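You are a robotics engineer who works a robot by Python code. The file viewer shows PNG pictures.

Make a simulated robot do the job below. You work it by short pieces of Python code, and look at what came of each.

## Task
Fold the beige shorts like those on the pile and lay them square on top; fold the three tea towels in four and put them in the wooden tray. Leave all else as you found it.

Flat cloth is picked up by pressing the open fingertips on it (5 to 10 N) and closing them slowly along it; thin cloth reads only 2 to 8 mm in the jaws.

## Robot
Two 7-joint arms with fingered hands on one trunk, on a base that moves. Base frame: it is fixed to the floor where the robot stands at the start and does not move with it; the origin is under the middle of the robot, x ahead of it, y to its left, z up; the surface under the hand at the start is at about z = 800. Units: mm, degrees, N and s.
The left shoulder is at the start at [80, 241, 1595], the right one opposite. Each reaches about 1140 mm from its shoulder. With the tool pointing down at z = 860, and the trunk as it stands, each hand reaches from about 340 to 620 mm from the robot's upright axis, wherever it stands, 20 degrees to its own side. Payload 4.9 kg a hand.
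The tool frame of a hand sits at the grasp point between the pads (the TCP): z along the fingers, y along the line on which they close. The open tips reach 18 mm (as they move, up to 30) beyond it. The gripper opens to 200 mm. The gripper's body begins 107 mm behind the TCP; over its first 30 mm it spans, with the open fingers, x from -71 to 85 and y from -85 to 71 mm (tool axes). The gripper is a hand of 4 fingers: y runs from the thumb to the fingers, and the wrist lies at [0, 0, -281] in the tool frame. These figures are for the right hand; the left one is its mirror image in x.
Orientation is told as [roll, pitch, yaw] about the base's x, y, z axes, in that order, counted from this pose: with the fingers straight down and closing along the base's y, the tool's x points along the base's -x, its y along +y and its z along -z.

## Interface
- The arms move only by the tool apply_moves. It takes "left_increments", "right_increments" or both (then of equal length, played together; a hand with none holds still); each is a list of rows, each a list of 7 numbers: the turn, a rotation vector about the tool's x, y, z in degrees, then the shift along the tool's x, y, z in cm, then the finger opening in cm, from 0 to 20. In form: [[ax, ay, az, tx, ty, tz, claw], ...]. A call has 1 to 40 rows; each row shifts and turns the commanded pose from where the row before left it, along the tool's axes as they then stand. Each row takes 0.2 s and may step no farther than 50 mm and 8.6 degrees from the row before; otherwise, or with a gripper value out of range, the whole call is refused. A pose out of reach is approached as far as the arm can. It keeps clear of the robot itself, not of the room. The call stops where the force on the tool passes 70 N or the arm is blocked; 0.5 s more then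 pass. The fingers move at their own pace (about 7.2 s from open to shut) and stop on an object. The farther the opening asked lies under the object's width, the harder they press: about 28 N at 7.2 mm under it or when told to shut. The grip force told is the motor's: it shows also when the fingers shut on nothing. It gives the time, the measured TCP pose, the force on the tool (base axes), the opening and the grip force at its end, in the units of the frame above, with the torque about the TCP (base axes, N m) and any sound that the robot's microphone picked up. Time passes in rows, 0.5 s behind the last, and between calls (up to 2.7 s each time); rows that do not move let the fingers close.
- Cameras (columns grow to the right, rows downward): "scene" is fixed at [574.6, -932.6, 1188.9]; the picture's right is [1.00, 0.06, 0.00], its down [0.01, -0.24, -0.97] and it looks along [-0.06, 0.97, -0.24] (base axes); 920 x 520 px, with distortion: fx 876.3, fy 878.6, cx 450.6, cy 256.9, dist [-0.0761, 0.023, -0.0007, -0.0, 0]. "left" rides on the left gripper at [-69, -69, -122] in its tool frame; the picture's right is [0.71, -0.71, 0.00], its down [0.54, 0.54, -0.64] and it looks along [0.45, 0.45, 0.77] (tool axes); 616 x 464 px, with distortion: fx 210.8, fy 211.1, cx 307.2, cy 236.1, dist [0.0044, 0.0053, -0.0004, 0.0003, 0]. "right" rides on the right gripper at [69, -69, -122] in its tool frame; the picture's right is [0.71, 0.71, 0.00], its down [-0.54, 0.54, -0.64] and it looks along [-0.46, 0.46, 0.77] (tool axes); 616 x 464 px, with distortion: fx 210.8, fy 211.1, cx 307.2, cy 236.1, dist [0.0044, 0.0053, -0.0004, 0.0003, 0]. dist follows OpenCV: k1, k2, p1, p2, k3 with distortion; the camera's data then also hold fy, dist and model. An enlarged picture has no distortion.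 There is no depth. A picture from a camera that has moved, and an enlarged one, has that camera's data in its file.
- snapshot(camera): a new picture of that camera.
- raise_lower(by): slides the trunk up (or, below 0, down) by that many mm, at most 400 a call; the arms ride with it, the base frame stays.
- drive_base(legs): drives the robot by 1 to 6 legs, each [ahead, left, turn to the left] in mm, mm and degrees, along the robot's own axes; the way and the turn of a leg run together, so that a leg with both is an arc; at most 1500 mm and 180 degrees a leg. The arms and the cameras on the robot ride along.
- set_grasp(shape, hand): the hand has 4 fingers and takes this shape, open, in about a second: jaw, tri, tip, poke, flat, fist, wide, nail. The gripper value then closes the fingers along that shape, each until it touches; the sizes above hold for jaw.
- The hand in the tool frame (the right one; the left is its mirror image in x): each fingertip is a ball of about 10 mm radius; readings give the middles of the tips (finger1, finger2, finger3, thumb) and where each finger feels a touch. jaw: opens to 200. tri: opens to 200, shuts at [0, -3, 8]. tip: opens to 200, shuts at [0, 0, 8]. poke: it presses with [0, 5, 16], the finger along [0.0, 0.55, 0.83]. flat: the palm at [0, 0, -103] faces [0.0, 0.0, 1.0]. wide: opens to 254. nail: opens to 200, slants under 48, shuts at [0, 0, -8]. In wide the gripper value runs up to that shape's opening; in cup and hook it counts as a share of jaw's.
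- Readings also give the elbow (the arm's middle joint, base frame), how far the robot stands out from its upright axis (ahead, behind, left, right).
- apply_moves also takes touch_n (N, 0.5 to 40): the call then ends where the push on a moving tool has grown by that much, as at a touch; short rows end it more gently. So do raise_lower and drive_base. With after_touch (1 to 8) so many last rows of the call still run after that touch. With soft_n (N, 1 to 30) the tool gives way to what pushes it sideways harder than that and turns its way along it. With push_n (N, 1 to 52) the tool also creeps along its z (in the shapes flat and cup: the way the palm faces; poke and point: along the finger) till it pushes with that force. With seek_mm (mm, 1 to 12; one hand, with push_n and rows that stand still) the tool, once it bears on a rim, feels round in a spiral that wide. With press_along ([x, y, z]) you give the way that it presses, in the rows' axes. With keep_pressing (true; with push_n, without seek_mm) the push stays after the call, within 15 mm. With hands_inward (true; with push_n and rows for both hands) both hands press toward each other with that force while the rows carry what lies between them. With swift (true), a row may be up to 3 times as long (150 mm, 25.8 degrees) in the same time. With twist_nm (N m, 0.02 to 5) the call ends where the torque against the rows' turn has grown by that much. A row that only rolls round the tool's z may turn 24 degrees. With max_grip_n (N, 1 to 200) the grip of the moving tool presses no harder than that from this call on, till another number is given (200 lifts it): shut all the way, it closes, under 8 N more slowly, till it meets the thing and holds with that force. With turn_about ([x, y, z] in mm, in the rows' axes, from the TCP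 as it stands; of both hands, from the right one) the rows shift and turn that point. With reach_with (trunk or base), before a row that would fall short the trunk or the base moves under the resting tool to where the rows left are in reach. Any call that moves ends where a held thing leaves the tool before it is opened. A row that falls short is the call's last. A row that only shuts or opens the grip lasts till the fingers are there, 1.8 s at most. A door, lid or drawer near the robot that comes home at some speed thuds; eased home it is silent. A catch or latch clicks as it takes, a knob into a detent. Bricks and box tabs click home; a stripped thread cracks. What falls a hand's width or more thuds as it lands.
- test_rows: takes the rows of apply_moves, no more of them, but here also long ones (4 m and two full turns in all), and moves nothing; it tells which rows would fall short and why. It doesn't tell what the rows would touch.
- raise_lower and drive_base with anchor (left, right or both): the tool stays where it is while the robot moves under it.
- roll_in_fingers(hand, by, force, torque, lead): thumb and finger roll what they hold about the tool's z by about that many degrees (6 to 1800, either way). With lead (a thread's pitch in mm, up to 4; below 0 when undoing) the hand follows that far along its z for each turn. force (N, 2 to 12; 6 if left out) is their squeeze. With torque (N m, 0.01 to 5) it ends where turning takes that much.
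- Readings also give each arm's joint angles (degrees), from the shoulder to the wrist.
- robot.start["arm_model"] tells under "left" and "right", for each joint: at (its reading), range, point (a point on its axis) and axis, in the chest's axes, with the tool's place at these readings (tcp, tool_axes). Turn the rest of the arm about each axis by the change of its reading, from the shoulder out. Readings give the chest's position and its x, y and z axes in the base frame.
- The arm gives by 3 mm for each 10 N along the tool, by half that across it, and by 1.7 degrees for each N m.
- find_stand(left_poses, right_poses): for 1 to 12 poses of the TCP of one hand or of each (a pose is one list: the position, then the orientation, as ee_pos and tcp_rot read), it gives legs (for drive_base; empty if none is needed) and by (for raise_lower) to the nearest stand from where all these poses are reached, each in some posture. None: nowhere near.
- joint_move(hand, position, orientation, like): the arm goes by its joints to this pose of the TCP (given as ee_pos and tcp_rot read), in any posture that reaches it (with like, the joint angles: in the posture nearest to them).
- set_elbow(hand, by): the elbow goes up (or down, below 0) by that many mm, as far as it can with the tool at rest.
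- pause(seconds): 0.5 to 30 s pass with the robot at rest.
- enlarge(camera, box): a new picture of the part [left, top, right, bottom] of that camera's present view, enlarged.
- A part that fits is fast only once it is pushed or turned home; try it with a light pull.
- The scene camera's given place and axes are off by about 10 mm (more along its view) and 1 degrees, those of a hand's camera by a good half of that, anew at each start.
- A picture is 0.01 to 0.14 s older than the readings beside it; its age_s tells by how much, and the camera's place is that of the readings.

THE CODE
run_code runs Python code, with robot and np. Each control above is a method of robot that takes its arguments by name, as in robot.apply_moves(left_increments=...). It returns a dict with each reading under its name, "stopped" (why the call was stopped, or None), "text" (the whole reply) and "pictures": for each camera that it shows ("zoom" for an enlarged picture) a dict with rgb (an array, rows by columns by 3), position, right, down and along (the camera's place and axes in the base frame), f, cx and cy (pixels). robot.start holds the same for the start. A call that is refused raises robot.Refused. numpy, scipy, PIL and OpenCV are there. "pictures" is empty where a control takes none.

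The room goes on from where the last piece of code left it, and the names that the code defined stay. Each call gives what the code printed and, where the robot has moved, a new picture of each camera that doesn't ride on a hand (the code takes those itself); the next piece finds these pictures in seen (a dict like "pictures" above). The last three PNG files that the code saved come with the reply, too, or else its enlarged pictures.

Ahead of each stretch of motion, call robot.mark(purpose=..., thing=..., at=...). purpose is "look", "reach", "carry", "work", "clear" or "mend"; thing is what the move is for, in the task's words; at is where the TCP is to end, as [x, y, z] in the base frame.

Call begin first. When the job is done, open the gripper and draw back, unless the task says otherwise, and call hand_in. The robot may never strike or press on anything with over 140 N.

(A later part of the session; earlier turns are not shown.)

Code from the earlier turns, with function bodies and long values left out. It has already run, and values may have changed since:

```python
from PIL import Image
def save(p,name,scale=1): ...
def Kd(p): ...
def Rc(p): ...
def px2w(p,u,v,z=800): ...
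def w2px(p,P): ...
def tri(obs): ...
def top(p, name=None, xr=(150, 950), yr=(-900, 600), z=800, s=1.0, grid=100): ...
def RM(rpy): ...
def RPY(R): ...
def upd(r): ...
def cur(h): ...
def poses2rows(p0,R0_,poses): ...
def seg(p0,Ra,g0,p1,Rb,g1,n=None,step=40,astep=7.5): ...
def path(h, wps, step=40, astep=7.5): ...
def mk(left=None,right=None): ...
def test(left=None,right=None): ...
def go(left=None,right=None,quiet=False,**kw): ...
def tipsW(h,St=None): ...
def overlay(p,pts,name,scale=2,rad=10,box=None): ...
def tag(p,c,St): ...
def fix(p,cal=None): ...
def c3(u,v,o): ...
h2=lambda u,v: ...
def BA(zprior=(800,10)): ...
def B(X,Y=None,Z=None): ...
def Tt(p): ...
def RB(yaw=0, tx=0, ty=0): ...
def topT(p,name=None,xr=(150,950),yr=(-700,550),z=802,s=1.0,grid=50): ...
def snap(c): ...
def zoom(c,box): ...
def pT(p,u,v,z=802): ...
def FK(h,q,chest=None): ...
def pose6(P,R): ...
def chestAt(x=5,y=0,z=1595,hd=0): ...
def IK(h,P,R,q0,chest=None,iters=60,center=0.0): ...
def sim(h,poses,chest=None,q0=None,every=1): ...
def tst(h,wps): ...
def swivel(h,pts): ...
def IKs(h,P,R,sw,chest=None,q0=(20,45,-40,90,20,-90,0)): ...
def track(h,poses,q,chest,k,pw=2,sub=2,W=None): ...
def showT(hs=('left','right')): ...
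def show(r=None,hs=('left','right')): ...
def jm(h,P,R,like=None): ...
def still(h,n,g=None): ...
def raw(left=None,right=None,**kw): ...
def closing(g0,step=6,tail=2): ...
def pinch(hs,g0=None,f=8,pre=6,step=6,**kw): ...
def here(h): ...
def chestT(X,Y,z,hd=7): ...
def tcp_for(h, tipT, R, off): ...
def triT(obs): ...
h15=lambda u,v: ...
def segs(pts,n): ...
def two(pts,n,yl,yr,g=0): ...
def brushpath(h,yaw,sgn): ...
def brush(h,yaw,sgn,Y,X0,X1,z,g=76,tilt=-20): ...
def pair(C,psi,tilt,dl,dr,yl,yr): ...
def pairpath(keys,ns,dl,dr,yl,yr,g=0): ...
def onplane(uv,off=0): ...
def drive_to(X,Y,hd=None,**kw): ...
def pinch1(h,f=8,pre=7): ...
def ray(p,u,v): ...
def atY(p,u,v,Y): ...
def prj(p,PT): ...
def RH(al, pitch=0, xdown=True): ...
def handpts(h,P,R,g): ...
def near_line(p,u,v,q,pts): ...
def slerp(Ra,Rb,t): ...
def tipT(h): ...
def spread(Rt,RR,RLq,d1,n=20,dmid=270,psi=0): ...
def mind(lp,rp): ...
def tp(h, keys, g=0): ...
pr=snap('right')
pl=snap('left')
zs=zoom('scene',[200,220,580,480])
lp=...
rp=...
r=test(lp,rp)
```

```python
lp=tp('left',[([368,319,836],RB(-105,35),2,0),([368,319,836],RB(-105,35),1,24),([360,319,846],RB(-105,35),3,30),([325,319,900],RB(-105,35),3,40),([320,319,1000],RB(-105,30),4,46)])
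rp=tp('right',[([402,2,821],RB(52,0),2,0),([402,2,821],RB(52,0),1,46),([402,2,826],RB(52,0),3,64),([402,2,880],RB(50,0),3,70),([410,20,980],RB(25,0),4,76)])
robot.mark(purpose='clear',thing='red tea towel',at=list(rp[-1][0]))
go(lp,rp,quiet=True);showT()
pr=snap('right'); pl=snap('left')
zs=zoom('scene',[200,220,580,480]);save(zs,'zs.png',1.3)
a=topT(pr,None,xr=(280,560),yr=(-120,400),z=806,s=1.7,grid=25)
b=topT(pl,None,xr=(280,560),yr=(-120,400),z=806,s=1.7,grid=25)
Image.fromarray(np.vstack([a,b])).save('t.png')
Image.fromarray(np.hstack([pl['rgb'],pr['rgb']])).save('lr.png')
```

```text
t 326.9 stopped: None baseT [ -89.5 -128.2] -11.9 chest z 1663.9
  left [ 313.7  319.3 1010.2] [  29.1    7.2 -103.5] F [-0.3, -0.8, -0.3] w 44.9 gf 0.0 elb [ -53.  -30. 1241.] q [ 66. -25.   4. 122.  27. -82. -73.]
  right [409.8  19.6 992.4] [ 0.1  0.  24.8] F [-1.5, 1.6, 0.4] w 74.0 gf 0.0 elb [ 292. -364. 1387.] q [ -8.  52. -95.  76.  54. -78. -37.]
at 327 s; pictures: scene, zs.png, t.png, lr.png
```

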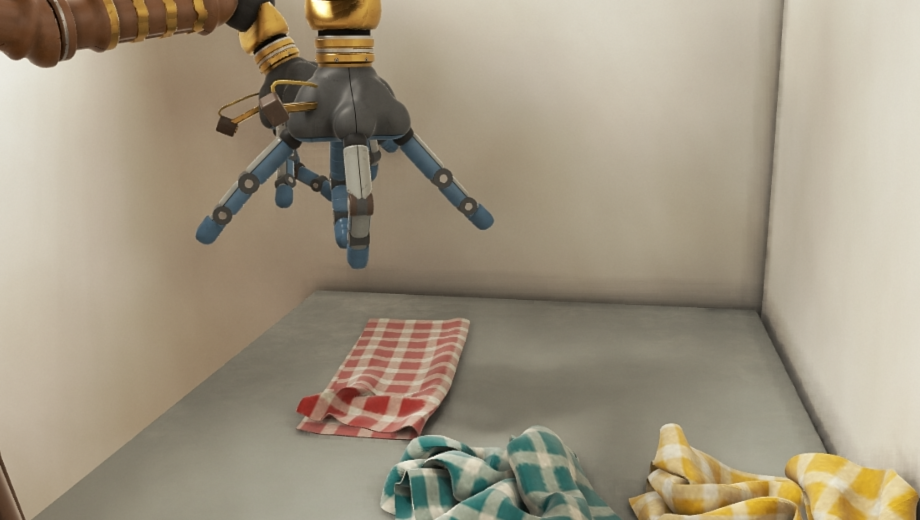

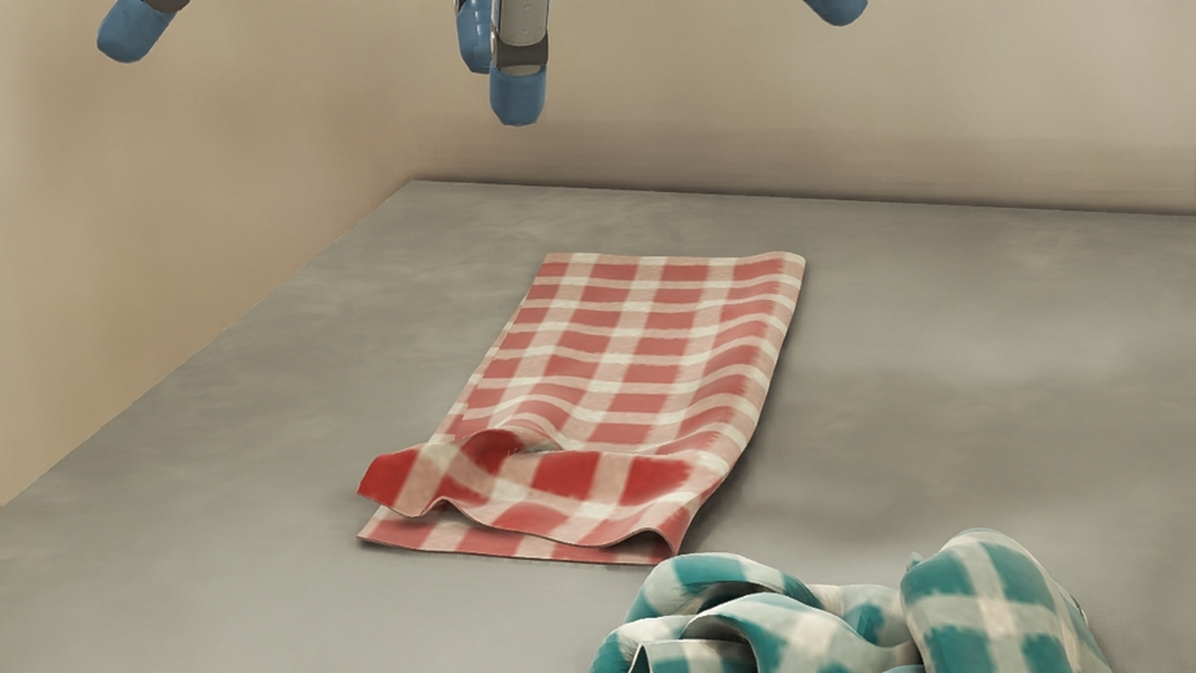

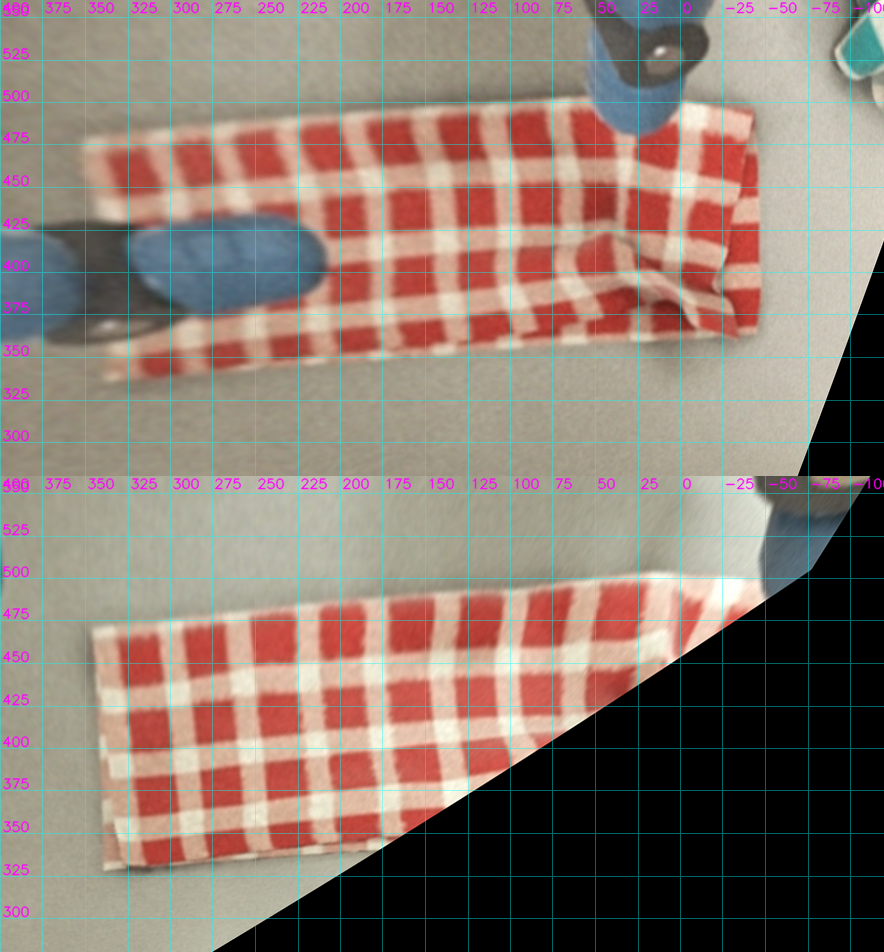

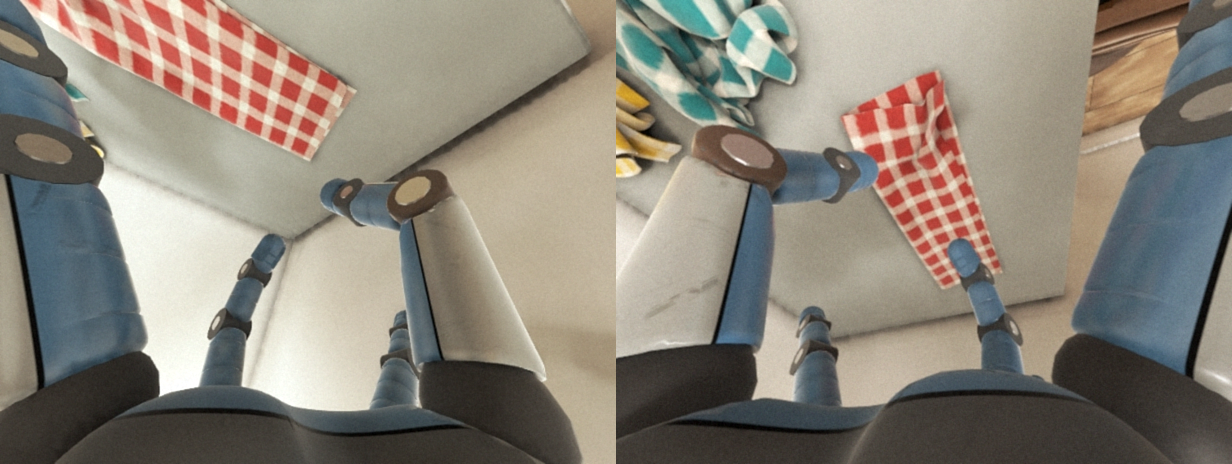

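```python
zr=zoom('right',[210,50,370,200]);save(zr,'zr.png',1.6)
z2=zoom('scene',[280,360,460,450]);save(z2,'z2.png',1.3)
topT(zr,'t.png',xr=(330,530),yr=(-80,140),z=812,s=3.5,grid=25);
```

```text
at 327 s; pictures: zr.png, z2.png, t.png
```

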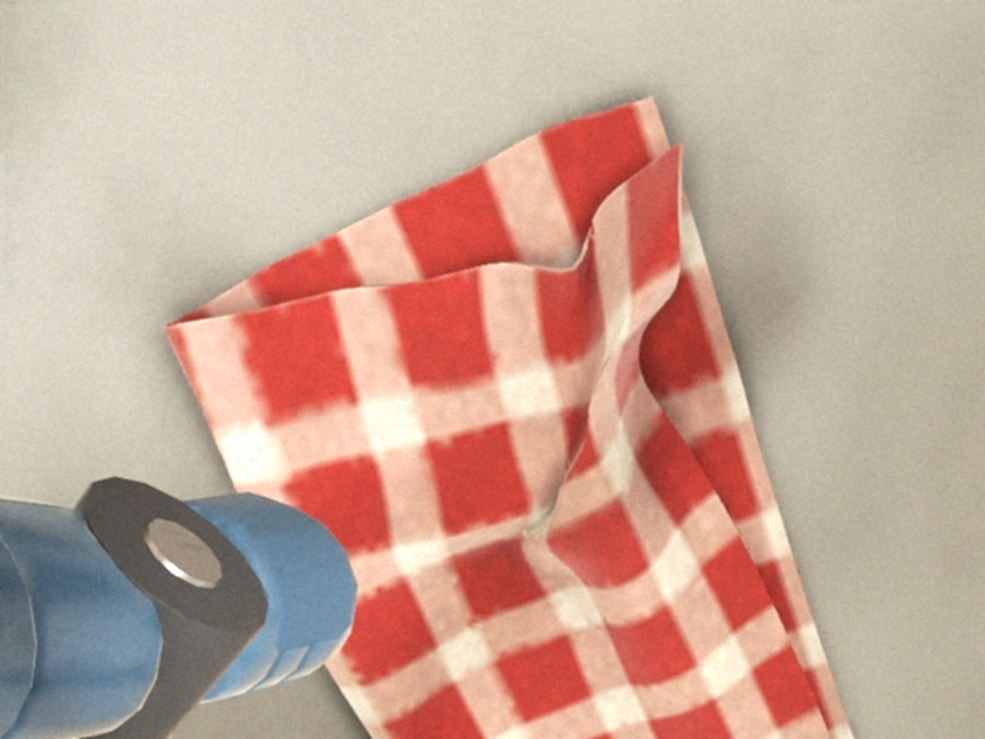

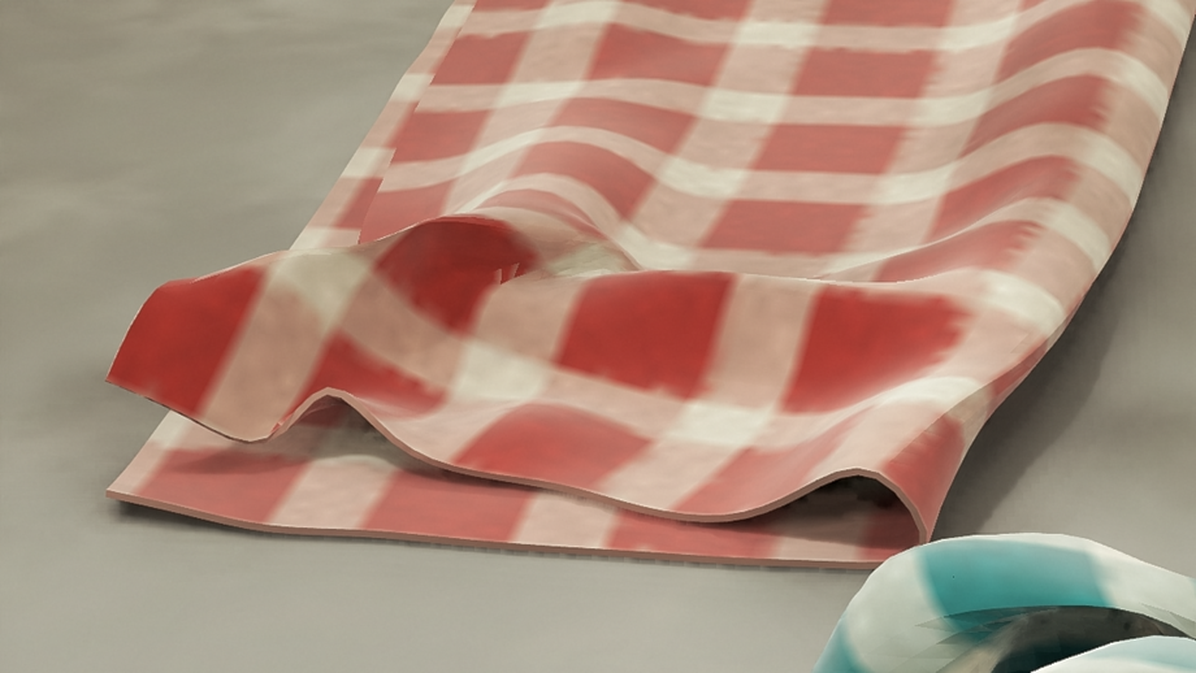

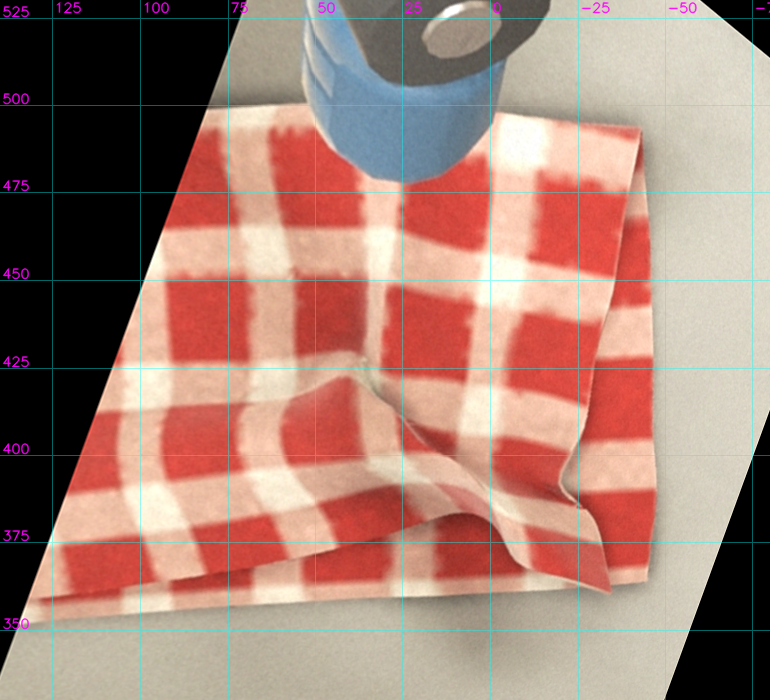

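```python
robot.mark(purpose='work',thing='crease in the red tea towel',at=list(B(399,16,820)))
rp=path('right',[(B(399,16,870),RB(29),44,6),(B(399,16,828),RB(29),44,4)])
go(right=rp,quiet=True)
R=cur('right')[1];sh=R.T@B(-8,-7,0)/10
rows=still('right',5)+[[0,0,0,sh[0]/5,sh[1]/5,0,7.2]]*5+still('right',1,72)
raw(right=rows,push_n=5)
z2=zoom('scene',[280,360,460,450]);save(z2,'z2.png',1.3)
zr=zoom('right',[150,60,450,330]);save(zr,'zr.png',1.5)
```

```text
t 331.9 stopped: None baseT [ -89.4 -128.2] -11.9 chest z 1663.6
  right [392.6   8.7 820.3] [-0.1 -0.2 28.7] F [1.0, 2.2, 5.5] w 73.2 gf 0.0 elb [ 234. -299. 1336.] q [-20.  43. -94.  49.  52. -59. -50.]
at 332 s; pictures: scene, z2.png, zr.png
```

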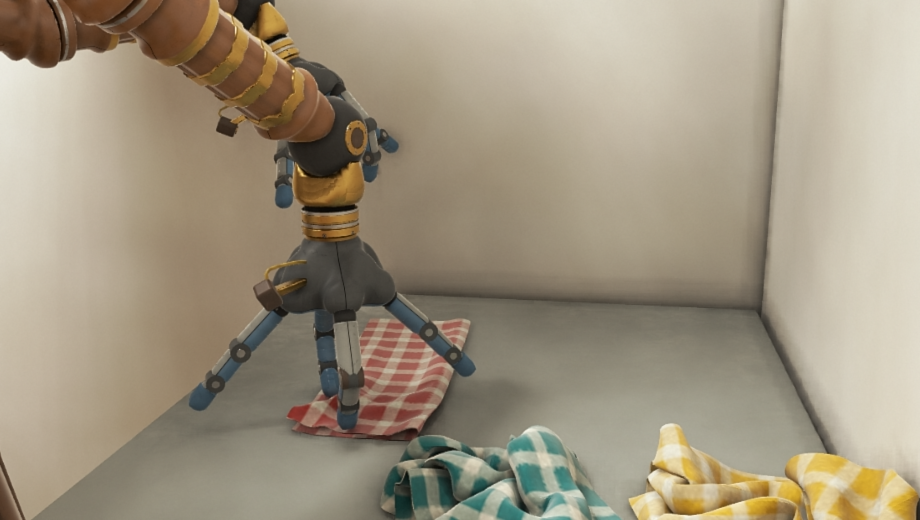

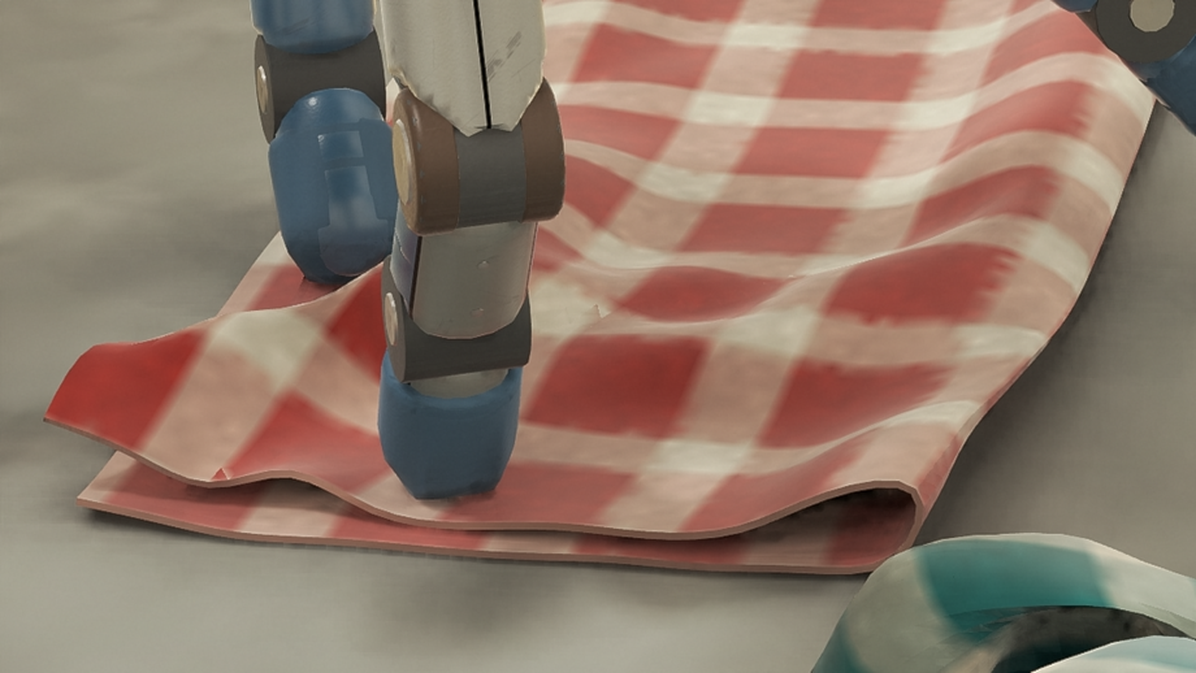

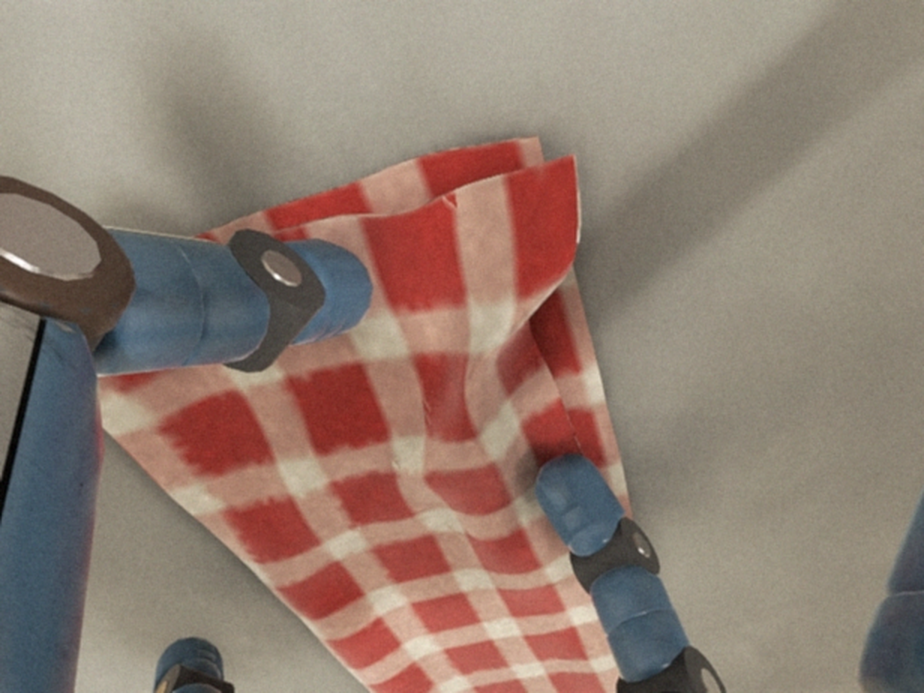

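```python
c=triT([(zr,500/1.5,345/1.5),(z2,290/1.3,318/1.3)]);print(c)
crest=np.array([378,-3.])
Qp=RB(8);Pp=tcp_for('right',[crest[0],crest[1],812],Qp,[0,-46,8])
rp=path('right',[(B(392,12,858),RB(26),72,3),(Pp+[0,0,42],Qp,72,4),(Pp+[0,0,9],Qp,72,5)])
lp=tp('left',[([340,330,1100],RH(10,20),12,46)])
print(mind(lp,rp));r=test(lp,rp)
if 'every row' in r['text'] and np.linalg.norm(c[0][:2]-crest)<15:
    robot.mark(purpose='work',thing='crease in the red tea towel',at=list(Pp))
    go(lp,rp,quiet=True);raw(right=still('right',4),push_n=5)
    z2=zoom('scene',[280,360,460,450]);save(z2,'z2.png',1.3)
```

```text
(array([380.,  -7., 818.]), array([1.6, 1.6]))
[np.float64(170.0), np.float64(175.0), np.float64(183.0), np.float64(183.0), np.float64(178.0), np.float64(182.0), np.float64(191.0), np.float64(215.0), np.float64(230.0), np.float64(226.0), np.float64(214.0), np.float64(207.0)]
every row is in reach
left fingertips at the last pose, as now bent (base frame): [[404.0, 286.0, 1245.0], [372.0, 317.0, 1102.0], [304.0, 282.0, 971.0], [376.0, 252.0, 1101.0]]
right fingertips at the last pose, as now bent (base frame): [[227.0, -7.0, 841.0], [373.0, 42.0, 820.0], [519.0, 0.0, 840.0], [374.0, -48.0, 821.0]]
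Traceback (most recent call last):
  File "code104", line 9, in <module>
    go(lp,rp,quiet=True);raw(right=still('right',4),push_n=5)
    ~~^^^^^^^^^^^^^^^^^^
  File "code3", line 47, in go
    r=upd(robot.apply_moves(**mk(left,right),**kw))
          ~~~~~~~~~~~~~~~~~^^^^^^^^^^^^^^^^^^^^^^^
Refused: row 1 steps farther than a row can; nothing moved
at 332 s; pictures: scene
```

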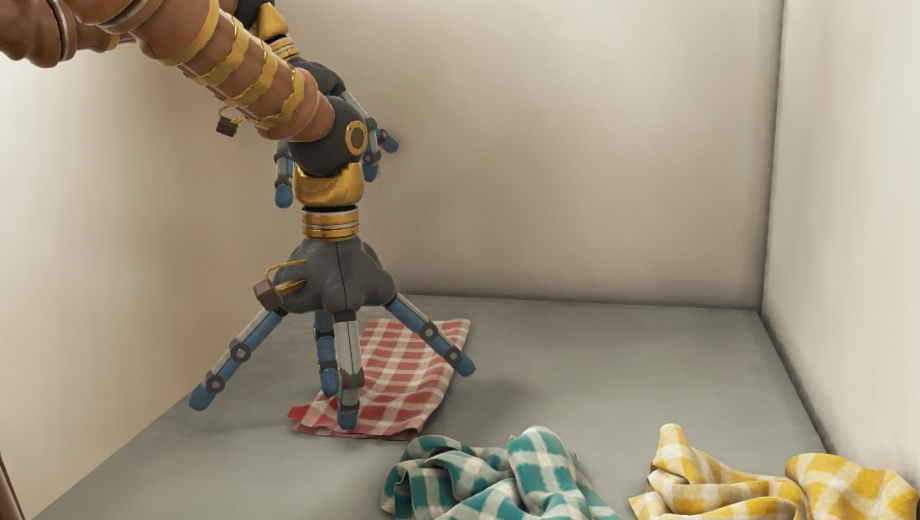

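```python
crest=np.array([380,-5.])
Qp=RB(8);Pp=tcp_for('right',[crest[0],crest[1],812],Qp,[0,-46,8])
rp=path('right',[(B(392,12,855),RB(26),72,4),(Pp+[0,0,38],Qp,72,5),(Pp+[0,0,8],Qp,72,5)])
lp=tp('left',[([340,330,1100],RH(10,20),14,46)])
robot.mark(purpose='work',thing='crease in the red tea towel',at=list(Pp))
go(lp,rp,quiet=True);raw(right=still('right',4),push_n=5)
z2=zoom('scene',[280,360,460,450]);save(z2,'z2.png',1.3);showT(['left'])
```

```text
t 336.3 stopped: None baseT [ -89.5 -128.2] -11.9 chest z 1663.3
  right [372.2  39.8 822.8] [-0.   0.3  8.2] F [-0.8, 0.7, 1.3] w 69.9 gf 0.0 elb [ 221. -275. 1331.] q [-24.  42. -88.  47.  50. -61. -29.]
t 336.3 stopped: None baseT [ -89.5 -128.2] -11.9 chest z 1663.3
  left [ 329.2  328.  1104.4] [  0.7 -69.8   9.7] F [-1.3, -1.5, 0.8] w 44.9 gf 0.0 elb [ -16. -121. 1271.] q [ 88. -34.   2. 121.  71. -68.   4.]
at 336 s; pictures: scene, z2.png
```

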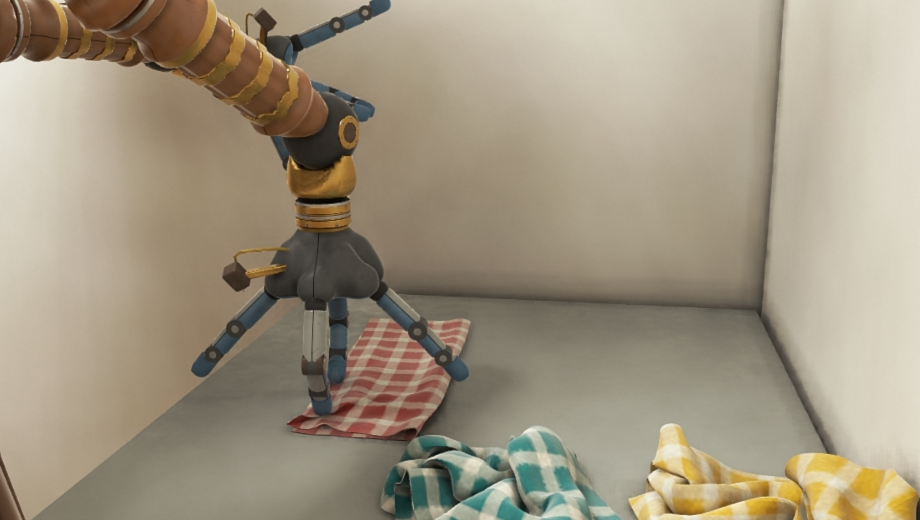

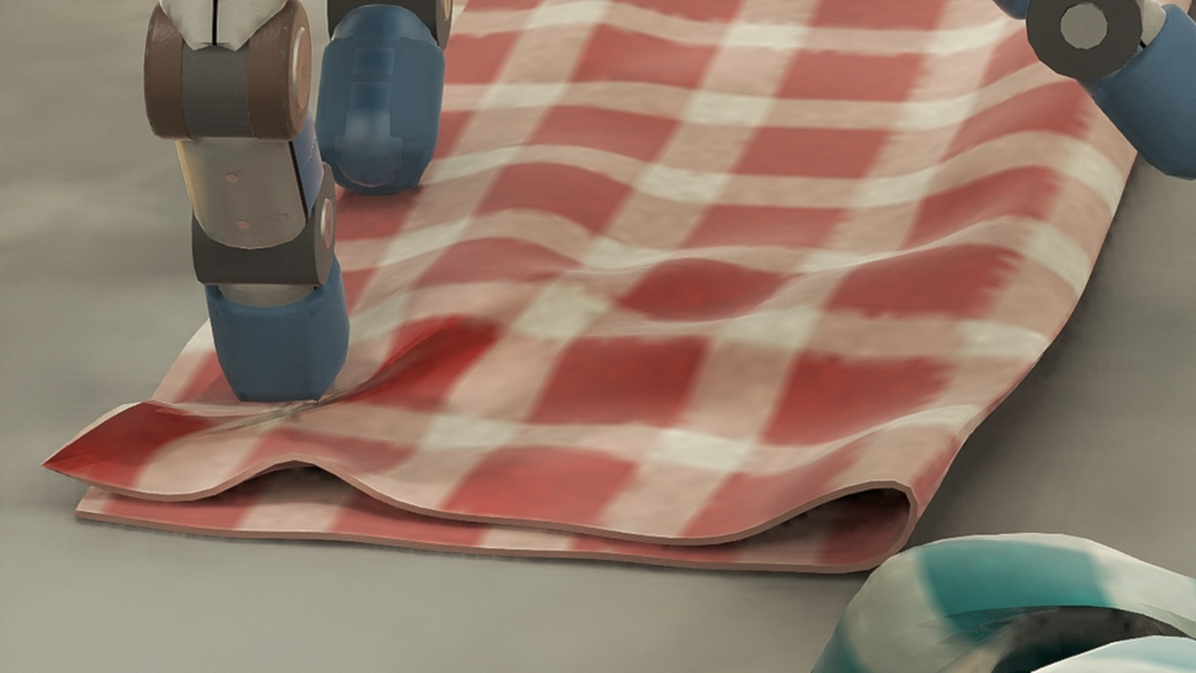

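```python
robot.mark(purpose='reach',thing='middle of the half-folded red tea towel',at=list(B(413,147,820)))
go(right=path('right',[(B(368,42,850),RB(8),68,2),(B(300,70,905),RB(4),60,4)]),quiet=True)
drive_to(40,-68)
pr=snap('right');zs=zoom('scene',[200,220,580,480]);save(zs,'zs.png',1.3)
a=topT(pr,None,xr=(280,560),yr=(-120,400),z=806,s=1.7,grid=25)
b=topT(zs,None,xr=(280,560),yr=(-120,400),z=806,s=1.7,grid=25)
Image.fromarray(np.vstack([a,b])).save('t.png')
```

```text
t 340.1 stopped: None baseT [ 39.  -66.4] -11.6 chest z 1663.6
  left [ 458.2  390.6 1104.1] [  0.8 -69.9   9.8] F [-0.5, -0.6, -0.3] w 44.9 gf 0.1 elb [ 113.  -61. 1272.] q [ 88. -35.   2. 120.  71. -68.   4.]
  right [429.2 133.2 904.9] [0.  0.  4.5] F [-0.1, -0.3, 0.3] w 61.2 gf 0.1 elb [ 356. -254. 1325.] q [-16.  41. -92.  72.  42. -75. -10.]
at 340 s; pictures: scene, zs.png, t.png
```

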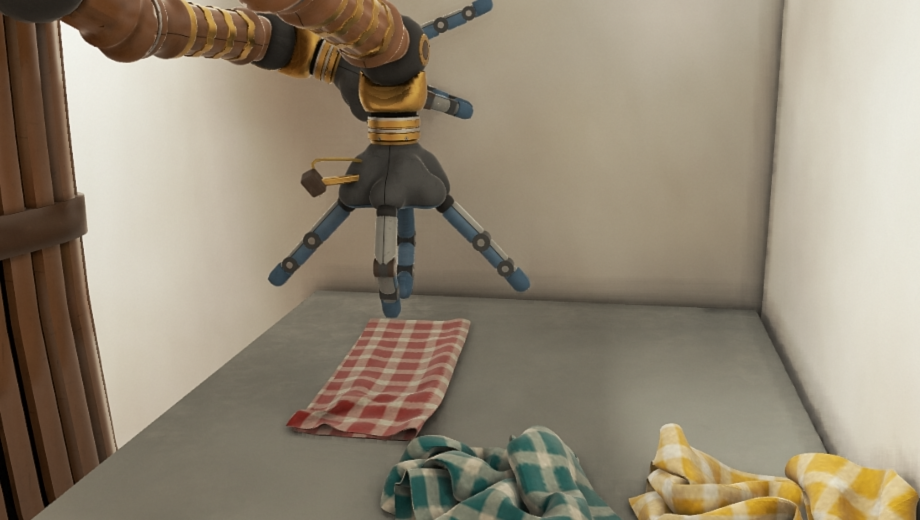

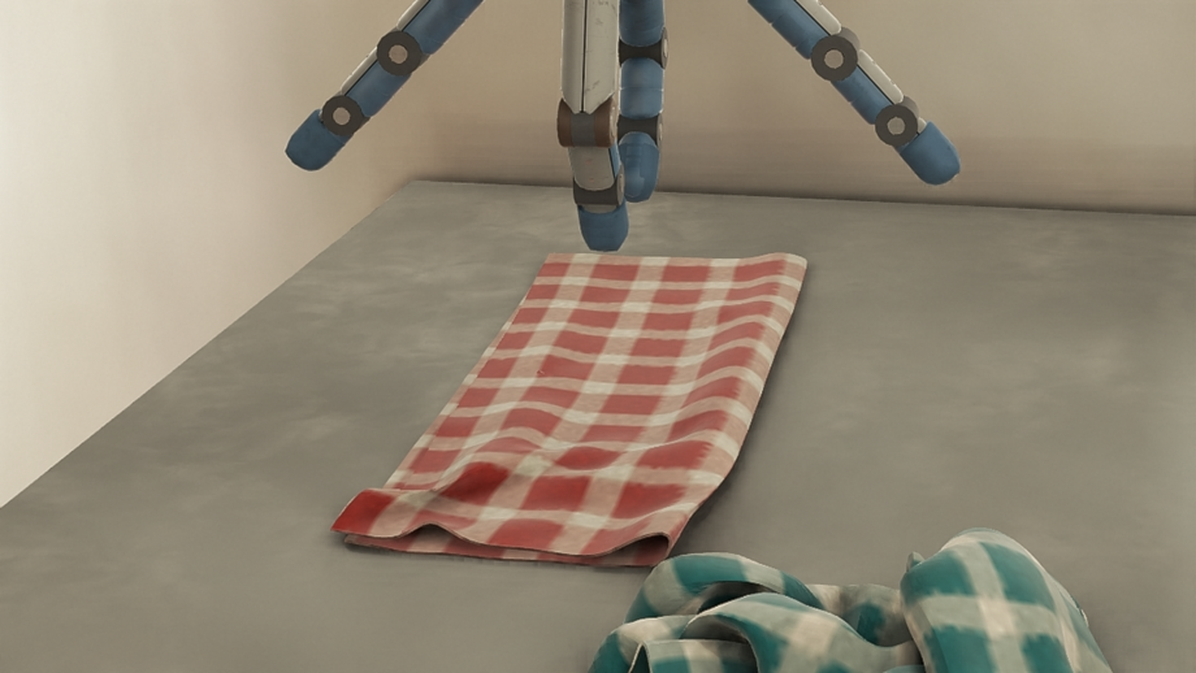

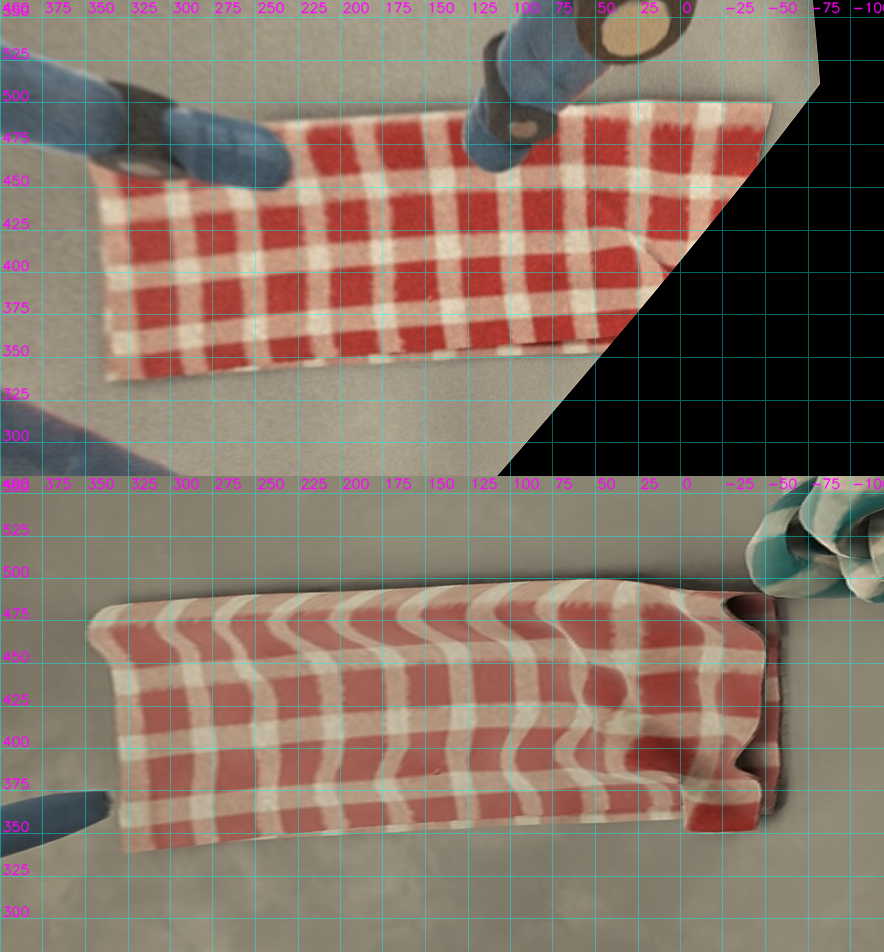

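```python
robot.mark(purpose='reach',thing='middle of the half-folded red tea towel',at=list(B(420,143,820)))
go(right=path('right',[(B(420,143,850),RB(3),60,3),(B(420,143,826),RB(3),60,3)]),quiet=True)
pinch1('right',10,5)
zs=zoom('scene',[200,220,580,480]);save(zs,'zs.png',1.3)
pr=snap('right');save(pr,'r.png',1.4)
```

```text
t 346.4 stopped: None baseT [ 38.6 -66.7] -11.6 chest z 1663.6
  right [419.9 142.8 819.4] [-0.1 -0.3  3. ] F [0.2, 0.3, 7.0] w 3.4 gf 27.6 elb [ 322. -202. 1313.] q [-28.  38. -87.  53.  43. -63. -14.]
right [[129.0, 0.1, -1.6], [0.6, 6.1, 8.0], [-129.2, 0.0, -1.1], [-0.9, -13.4, 6.9]]
at 346 s; pictures: scene, zs.png, r.png
```

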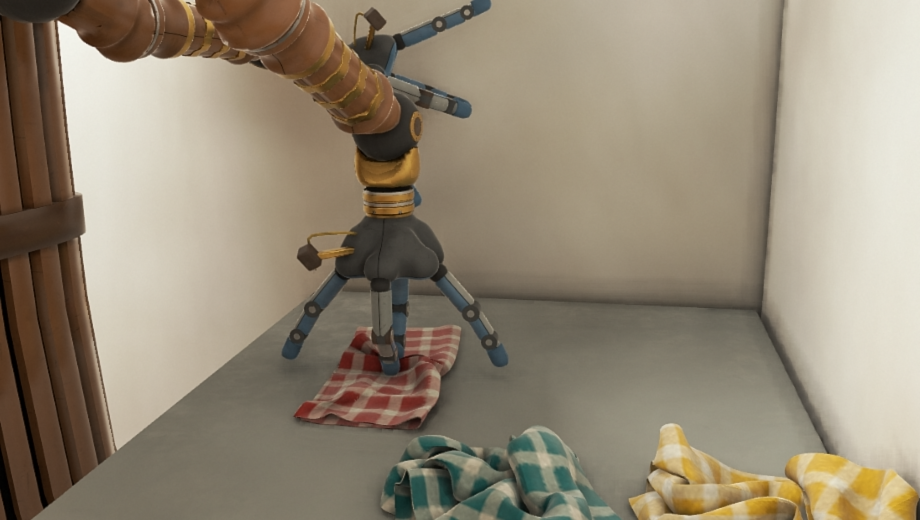

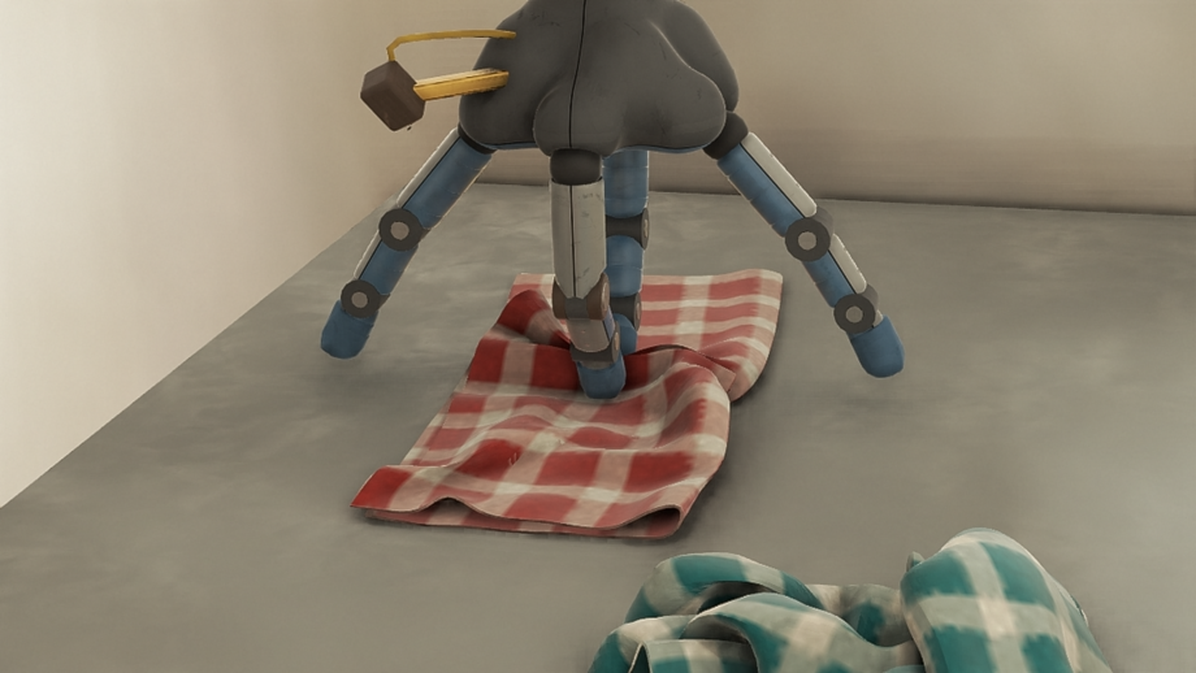

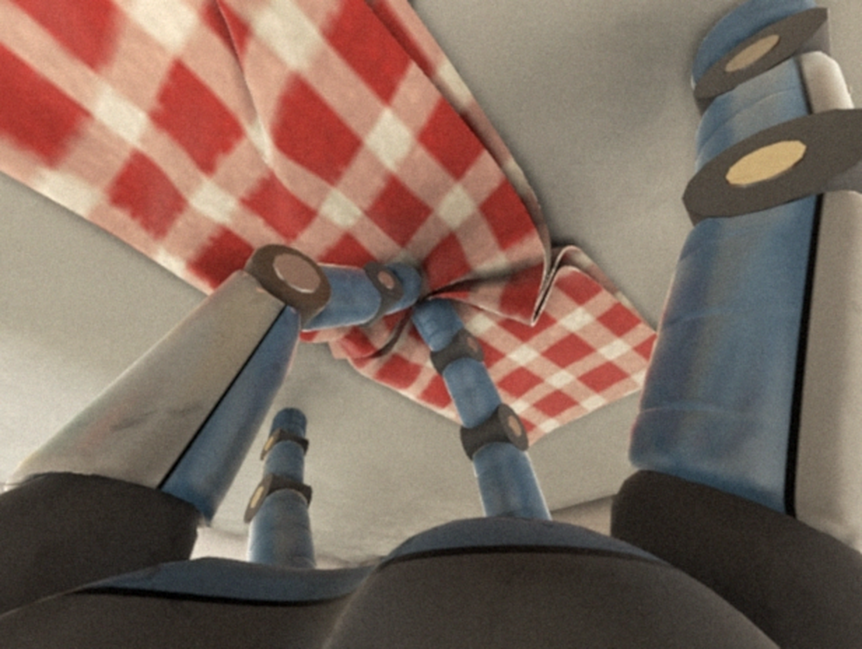

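```python
robot.mark(purpose='work',thing='red tea towel',at=list(B(420,143,1030)))
go(right=path('right',[(B(420,143,850),RB(3),0,3),(B(420,143,1030),RB(3),0,9)]),quiet=True);showT(['right'])
zs=zoom('scene',[220,130,560,400]);save(zs,'zs.png',1.3)
pr=snap('right');pl=snap('left');Image.fromarray(np.hstack([pl['rgb'],pr['rgb']])).save('lr.png')
```

```text
t 349.4 stopped: None baseT [ 38.5 -66.6] -11.6 chest z 1663.6
  right [ 419.9  142.1 1027. ] [0.1 0.2 3. ] F [-1.1, -0.4, -1.3] w 3.3 gf 28.4 elb [ 378. -271. 1343.] q [-13.  44. -88.  88.  44. -89.  -5.]
at 350 s; pictures: scene, zs.png, lr.png
```

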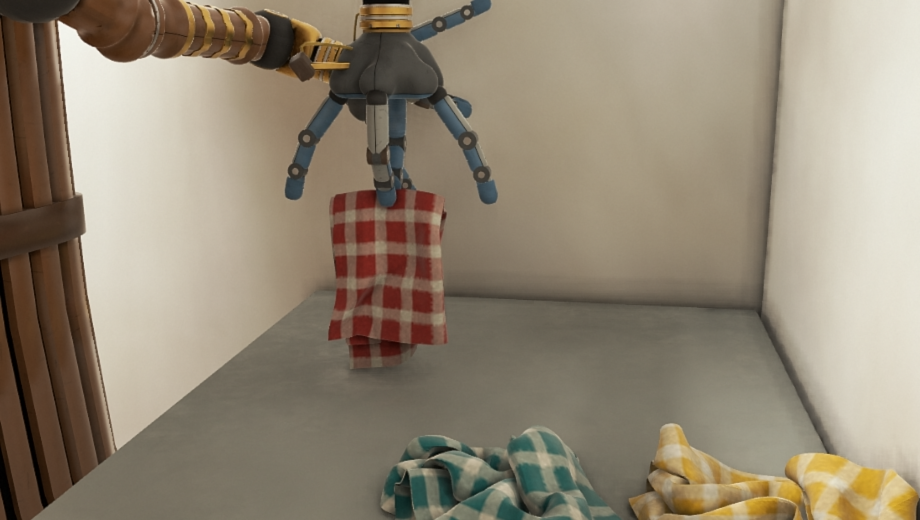

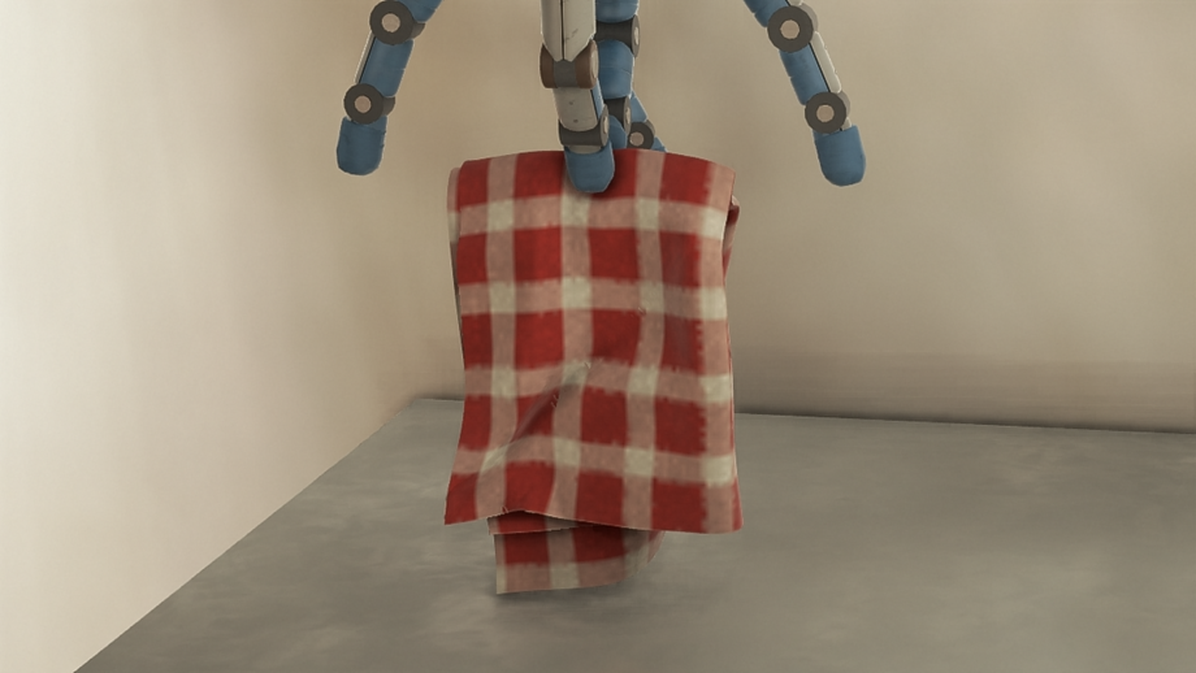

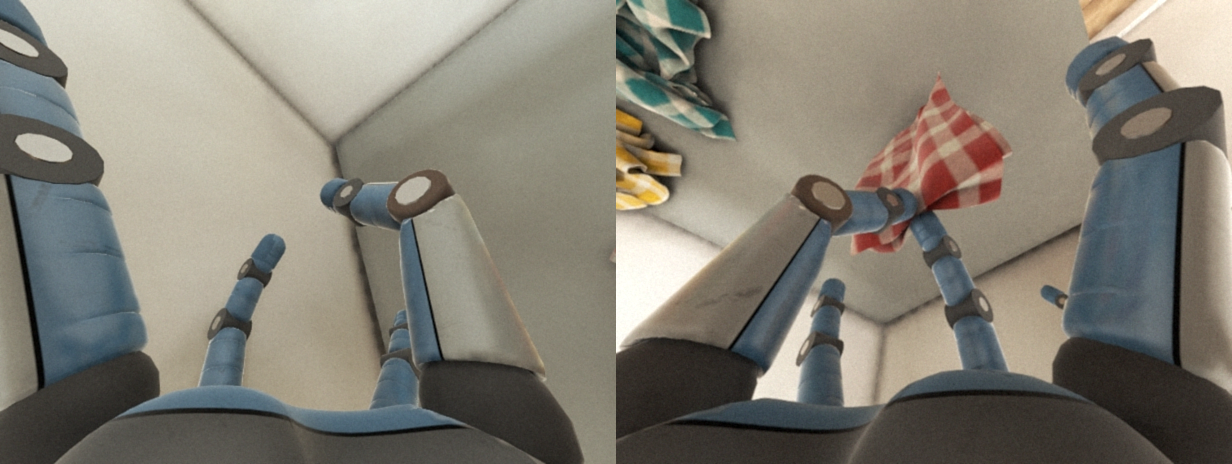

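```python
zs=zoom('scene',[300,170,480,390]);save(zs,'zs.png',1.5)
zr=zoom('right',[210,60,420,290]);save(zr,'zr.png',1.6)
for uv in[(330,338),(447,343),(385,190),(349,367),(403,363)]: print(uv,[atY(snap('scene'),*uv,Y) for Y in(110,143,180)])
```

```text
(330, 338) [array([352., 110., 850.]), array([340., 143., 838.]), array([327., 180., 825.])]
(447, 343) [array([494., 110., 852.]), array([488., 143., 841.]), array([480., 180., 827.])]
(385, 190) [array([ 424.,  110., 1030.]), array([ 415.,  143., 1024.]), array([ 405.,  180., 1018.])]
(349, 367) [array([374., 110., 815.]), array([363., 143., 802.]), array([351., 180., 787.])]
(403, 363) [array([441., 110., 824.]), array([432., 143., 812.]), array([423., 180., 797.])]
at 352 s; pictures: zs.png, zr.png
```

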